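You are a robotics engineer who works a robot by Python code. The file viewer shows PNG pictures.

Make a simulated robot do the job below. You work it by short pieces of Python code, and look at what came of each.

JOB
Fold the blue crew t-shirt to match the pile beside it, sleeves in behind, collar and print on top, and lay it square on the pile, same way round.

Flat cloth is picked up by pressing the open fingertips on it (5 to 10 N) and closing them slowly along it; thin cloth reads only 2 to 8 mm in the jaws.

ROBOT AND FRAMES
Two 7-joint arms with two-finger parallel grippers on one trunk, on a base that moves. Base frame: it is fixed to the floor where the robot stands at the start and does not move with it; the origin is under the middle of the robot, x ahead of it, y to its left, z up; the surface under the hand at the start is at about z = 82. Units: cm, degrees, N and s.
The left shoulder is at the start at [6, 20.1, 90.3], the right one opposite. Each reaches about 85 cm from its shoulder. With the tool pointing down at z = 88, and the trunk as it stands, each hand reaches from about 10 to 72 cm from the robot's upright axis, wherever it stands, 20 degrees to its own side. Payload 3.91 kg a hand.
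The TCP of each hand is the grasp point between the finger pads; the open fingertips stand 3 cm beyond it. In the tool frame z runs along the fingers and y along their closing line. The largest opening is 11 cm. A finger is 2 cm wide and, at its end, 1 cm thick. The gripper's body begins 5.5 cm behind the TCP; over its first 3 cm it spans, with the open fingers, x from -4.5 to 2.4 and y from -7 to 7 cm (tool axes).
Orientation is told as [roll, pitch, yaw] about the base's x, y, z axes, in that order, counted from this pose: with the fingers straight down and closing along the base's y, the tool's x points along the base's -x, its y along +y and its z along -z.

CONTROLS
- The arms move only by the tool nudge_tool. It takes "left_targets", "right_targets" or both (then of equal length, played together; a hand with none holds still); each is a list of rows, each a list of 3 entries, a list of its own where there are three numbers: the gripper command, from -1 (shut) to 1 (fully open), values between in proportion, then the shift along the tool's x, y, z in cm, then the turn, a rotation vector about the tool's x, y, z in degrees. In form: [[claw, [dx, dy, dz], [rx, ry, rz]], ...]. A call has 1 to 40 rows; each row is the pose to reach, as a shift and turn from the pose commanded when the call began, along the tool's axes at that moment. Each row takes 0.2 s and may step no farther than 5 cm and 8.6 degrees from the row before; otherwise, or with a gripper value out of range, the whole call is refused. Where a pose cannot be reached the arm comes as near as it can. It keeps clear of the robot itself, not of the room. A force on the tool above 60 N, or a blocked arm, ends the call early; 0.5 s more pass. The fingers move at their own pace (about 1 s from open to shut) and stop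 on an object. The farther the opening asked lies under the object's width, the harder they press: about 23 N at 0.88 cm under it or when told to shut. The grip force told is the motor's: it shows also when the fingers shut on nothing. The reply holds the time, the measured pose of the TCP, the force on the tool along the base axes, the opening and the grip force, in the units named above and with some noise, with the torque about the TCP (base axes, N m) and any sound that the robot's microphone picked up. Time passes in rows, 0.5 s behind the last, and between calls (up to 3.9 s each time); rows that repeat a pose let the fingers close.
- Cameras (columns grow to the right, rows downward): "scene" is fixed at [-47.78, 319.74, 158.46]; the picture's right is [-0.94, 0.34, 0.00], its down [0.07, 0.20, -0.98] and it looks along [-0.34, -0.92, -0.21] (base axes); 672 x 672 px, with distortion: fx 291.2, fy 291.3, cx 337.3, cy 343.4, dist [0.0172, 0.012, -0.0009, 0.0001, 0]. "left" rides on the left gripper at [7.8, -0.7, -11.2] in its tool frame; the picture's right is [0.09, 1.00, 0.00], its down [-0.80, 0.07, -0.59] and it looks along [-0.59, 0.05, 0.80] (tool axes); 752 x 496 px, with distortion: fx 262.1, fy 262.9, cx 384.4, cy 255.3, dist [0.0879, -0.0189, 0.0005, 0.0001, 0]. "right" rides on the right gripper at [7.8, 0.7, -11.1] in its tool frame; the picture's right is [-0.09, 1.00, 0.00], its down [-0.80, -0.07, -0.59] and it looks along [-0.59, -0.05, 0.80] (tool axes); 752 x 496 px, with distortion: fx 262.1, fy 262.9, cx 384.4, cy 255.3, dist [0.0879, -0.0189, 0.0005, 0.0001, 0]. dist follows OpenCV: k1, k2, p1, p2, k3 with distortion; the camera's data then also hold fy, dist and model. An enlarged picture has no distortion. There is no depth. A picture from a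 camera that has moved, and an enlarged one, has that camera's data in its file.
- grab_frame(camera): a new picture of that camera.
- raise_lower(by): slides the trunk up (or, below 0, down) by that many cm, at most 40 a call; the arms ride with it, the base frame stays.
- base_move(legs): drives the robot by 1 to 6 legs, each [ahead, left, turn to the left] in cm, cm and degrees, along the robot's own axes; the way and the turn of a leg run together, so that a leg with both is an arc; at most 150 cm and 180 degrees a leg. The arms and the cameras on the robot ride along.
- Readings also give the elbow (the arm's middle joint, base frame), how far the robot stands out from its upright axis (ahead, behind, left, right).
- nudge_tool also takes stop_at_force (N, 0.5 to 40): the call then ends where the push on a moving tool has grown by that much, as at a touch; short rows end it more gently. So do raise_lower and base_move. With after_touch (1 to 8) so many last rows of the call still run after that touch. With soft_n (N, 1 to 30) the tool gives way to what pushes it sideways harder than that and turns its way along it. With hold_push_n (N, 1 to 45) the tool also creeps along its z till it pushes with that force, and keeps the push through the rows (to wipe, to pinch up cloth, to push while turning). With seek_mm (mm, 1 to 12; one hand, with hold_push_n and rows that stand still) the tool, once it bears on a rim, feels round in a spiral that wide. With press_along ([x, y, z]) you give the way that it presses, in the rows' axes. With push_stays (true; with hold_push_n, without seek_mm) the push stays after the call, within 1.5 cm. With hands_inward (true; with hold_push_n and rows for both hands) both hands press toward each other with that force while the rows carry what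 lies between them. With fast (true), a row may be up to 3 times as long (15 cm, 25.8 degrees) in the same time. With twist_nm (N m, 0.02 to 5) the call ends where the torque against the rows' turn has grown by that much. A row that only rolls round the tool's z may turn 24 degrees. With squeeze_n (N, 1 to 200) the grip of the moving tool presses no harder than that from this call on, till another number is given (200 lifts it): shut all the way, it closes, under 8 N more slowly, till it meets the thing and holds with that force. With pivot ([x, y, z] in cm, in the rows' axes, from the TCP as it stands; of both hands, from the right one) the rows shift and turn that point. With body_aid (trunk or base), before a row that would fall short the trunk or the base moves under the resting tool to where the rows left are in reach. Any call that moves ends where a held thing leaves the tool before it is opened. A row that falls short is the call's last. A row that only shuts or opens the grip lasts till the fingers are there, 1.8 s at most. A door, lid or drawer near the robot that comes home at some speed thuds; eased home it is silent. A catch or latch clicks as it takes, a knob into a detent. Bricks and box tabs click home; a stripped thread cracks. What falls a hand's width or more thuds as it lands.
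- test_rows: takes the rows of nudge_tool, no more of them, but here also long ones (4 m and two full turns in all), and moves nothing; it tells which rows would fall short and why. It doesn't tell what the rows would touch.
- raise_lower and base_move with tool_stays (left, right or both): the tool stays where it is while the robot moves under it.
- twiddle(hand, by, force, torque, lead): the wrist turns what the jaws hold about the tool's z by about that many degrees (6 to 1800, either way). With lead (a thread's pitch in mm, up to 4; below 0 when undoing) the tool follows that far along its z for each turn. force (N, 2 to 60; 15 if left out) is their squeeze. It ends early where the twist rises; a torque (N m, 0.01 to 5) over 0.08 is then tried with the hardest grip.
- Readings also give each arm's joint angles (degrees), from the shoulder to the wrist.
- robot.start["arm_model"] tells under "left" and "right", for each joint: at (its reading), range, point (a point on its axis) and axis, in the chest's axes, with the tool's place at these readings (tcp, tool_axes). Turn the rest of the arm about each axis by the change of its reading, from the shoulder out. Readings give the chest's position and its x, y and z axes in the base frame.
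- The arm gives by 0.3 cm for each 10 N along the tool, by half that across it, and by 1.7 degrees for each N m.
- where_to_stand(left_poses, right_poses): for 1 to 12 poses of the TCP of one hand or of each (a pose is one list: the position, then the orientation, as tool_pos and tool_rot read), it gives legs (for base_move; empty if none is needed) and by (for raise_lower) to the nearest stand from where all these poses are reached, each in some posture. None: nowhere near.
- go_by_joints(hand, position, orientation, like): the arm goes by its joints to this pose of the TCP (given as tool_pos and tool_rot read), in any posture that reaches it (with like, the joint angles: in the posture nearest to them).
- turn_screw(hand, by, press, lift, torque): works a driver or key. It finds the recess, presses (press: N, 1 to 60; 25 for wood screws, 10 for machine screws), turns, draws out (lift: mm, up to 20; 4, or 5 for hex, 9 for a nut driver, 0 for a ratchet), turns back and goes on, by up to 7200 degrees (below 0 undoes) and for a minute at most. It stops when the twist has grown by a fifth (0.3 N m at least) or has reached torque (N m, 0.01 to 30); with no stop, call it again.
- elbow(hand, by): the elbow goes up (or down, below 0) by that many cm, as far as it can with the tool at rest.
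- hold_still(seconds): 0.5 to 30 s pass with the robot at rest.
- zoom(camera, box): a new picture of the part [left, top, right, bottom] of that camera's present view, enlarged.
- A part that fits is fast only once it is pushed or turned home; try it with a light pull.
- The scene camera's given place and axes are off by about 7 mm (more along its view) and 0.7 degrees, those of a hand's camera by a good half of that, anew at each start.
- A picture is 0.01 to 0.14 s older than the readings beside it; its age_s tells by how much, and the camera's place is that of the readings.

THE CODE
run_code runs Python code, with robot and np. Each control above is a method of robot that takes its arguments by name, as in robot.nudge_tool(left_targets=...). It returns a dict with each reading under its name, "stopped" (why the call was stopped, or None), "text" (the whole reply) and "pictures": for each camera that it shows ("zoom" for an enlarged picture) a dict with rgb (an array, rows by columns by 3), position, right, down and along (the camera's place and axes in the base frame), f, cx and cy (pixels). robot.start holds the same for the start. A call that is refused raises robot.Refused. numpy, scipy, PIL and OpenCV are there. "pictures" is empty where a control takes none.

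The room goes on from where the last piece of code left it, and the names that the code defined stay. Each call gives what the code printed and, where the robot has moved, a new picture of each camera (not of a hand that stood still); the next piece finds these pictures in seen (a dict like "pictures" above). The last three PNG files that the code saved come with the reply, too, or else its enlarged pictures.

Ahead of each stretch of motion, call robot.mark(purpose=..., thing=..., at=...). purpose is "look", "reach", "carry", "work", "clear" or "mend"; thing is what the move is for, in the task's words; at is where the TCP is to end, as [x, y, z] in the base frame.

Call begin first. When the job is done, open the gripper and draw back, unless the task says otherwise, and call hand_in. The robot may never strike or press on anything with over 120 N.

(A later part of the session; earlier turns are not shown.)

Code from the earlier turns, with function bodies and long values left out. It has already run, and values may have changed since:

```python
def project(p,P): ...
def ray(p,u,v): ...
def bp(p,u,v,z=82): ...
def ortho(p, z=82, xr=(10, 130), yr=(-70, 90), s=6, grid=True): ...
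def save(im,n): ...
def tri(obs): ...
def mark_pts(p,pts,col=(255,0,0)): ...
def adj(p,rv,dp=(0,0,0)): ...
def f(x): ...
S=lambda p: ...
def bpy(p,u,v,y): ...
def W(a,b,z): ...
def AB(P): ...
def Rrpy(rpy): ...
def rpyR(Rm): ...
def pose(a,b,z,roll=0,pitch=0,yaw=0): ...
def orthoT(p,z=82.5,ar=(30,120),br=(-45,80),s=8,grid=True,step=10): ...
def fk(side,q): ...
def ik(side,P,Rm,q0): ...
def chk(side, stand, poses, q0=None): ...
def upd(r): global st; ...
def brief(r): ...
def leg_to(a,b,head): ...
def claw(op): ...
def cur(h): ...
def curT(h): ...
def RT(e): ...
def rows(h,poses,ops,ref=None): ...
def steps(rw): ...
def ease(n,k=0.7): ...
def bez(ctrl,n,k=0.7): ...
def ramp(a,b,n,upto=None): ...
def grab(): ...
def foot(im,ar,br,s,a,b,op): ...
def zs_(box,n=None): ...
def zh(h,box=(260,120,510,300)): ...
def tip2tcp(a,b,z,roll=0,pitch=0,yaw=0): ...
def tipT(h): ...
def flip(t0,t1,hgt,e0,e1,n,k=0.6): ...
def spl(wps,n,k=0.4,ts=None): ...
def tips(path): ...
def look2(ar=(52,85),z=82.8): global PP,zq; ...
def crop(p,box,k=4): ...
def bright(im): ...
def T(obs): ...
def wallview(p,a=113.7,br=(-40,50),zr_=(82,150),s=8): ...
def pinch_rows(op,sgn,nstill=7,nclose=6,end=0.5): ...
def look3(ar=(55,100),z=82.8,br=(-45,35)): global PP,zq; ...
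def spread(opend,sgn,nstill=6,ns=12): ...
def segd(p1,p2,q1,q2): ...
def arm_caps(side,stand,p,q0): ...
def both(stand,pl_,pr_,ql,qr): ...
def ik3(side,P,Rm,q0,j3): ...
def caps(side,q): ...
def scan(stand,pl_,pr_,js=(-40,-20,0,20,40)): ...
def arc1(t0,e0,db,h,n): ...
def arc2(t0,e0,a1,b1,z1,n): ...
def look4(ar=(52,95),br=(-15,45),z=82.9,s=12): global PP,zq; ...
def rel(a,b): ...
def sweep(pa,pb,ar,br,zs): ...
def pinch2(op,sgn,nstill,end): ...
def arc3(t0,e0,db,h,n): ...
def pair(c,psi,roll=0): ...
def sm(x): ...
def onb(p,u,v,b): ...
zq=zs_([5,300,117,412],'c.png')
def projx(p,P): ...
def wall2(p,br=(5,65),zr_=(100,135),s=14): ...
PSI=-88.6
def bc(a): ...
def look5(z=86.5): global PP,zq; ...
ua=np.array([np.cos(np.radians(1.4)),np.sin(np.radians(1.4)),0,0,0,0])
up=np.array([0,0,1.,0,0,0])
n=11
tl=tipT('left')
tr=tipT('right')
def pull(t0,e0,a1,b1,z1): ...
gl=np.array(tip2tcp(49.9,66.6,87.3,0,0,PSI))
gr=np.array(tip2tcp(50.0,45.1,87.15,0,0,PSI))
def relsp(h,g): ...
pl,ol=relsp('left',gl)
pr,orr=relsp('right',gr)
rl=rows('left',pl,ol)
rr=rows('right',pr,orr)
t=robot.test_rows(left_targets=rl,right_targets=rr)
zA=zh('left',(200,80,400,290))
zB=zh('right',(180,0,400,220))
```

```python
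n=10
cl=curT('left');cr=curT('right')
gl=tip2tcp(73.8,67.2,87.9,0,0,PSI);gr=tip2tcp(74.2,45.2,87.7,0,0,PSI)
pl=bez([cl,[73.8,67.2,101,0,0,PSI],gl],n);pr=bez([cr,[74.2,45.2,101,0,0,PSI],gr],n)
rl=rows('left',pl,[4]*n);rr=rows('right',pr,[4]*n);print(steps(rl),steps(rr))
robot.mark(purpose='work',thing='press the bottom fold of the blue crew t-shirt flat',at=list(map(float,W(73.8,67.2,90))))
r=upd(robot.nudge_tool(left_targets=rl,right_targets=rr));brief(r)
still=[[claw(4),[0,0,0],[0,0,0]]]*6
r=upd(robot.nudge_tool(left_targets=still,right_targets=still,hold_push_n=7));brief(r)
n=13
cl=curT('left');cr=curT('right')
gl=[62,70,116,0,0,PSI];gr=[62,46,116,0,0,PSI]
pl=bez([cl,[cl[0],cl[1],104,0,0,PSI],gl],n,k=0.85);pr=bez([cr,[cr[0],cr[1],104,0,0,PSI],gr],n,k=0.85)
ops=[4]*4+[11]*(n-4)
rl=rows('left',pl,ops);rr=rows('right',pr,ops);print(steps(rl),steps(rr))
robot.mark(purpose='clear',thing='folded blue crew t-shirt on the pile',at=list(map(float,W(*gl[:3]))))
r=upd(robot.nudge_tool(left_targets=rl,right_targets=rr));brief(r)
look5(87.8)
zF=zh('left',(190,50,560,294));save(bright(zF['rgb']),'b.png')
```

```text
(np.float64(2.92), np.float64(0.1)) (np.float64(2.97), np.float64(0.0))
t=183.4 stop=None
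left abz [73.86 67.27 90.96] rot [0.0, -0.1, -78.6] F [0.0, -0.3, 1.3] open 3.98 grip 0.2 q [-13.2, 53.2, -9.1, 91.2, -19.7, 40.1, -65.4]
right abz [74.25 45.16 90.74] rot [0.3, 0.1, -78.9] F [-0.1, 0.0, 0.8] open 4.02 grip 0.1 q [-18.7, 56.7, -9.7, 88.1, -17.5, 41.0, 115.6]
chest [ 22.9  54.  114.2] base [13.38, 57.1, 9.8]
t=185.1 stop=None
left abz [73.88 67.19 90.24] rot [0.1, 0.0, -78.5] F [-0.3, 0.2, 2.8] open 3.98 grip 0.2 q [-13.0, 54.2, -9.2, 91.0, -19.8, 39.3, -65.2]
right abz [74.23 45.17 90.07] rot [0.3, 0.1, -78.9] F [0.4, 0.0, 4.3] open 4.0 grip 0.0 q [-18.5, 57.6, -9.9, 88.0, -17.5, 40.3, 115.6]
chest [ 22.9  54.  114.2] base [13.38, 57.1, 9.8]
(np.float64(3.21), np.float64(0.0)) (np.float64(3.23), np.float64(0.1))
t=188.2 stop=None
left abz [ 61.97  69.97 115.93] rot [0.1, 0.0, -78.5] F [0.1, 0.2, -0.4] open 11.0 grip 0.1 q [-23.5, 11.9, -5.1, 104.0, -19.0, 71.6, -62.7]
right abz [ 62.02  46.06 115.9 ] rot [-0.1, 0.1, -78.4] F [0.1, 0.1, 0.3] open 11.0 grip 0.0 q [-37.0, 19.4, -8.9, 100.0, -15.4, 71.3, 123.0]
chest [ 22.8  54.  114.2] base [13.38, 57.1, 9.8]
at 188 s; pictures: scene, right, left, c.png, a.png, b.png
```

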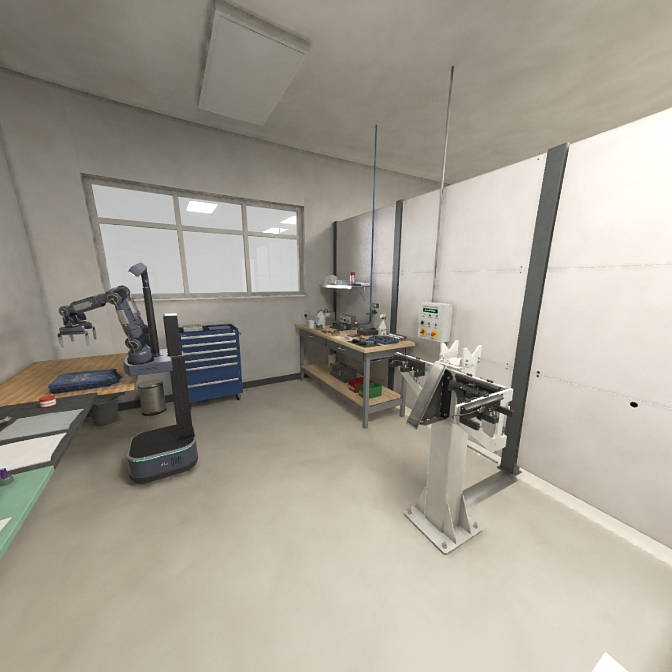

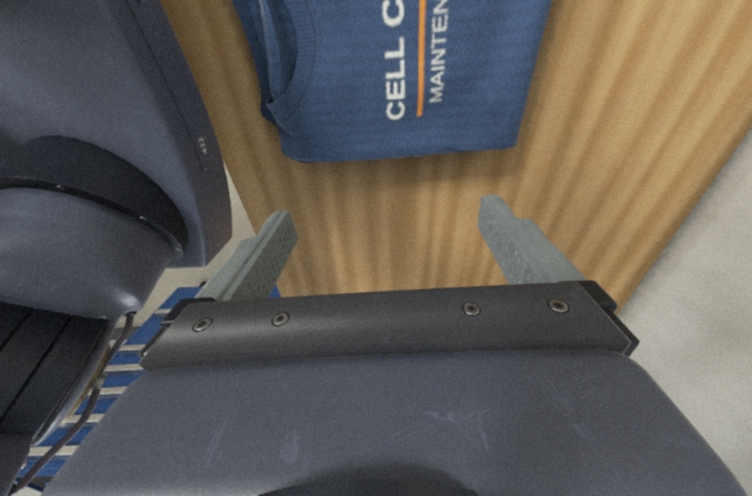

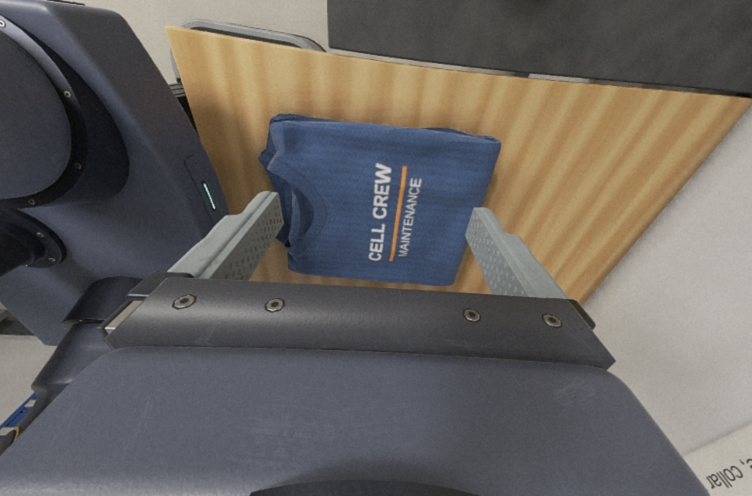

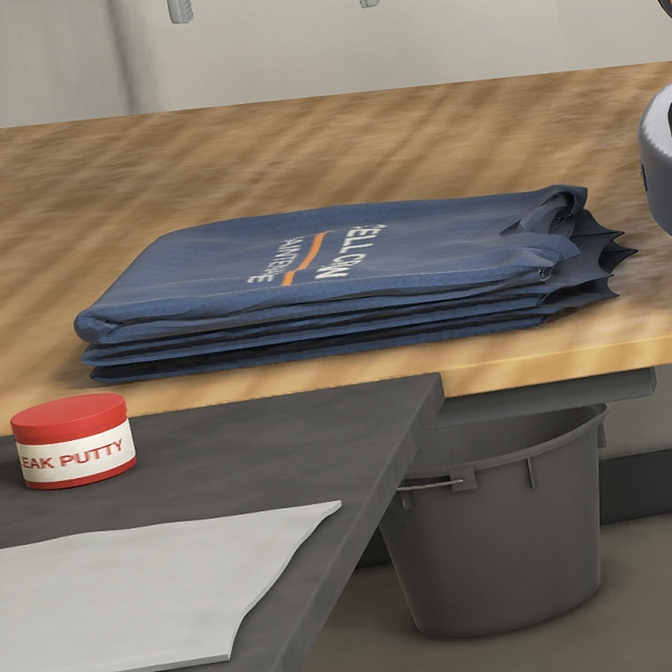

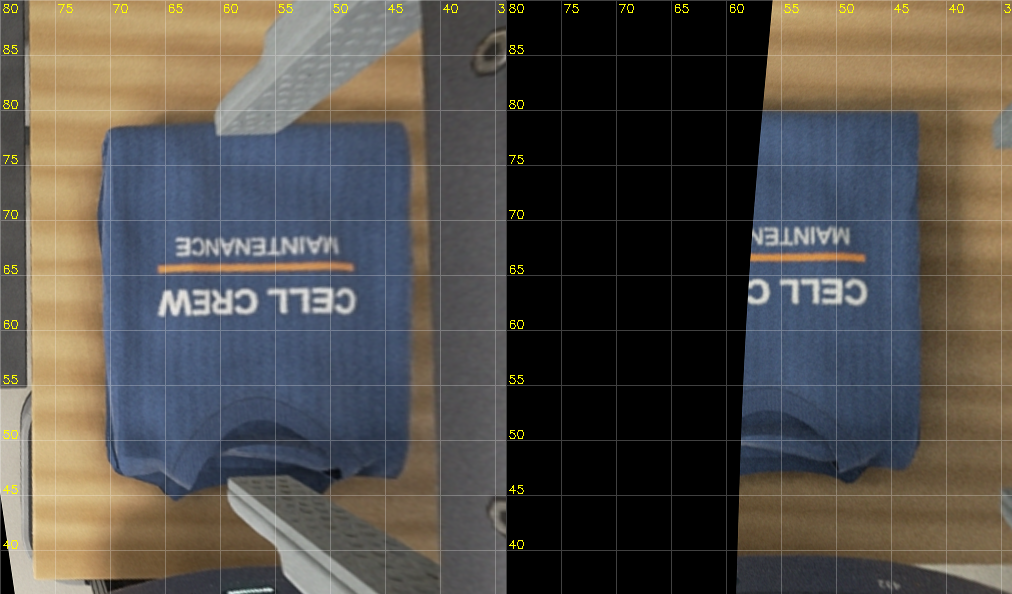

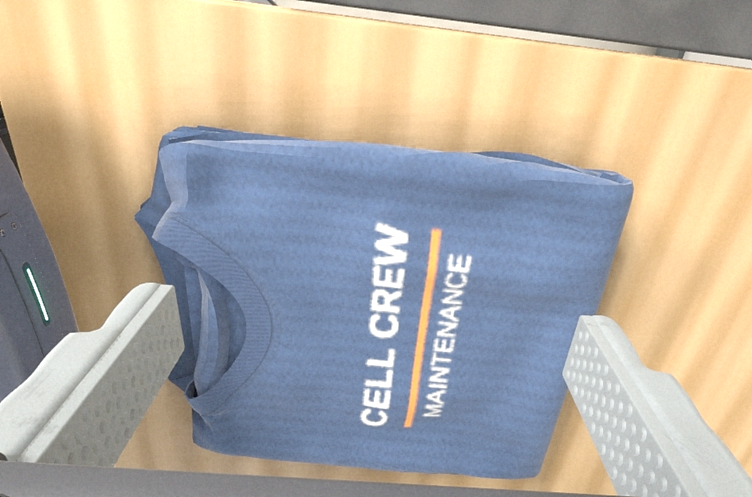

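Request:
hand_in()

```text
Handed in.
```

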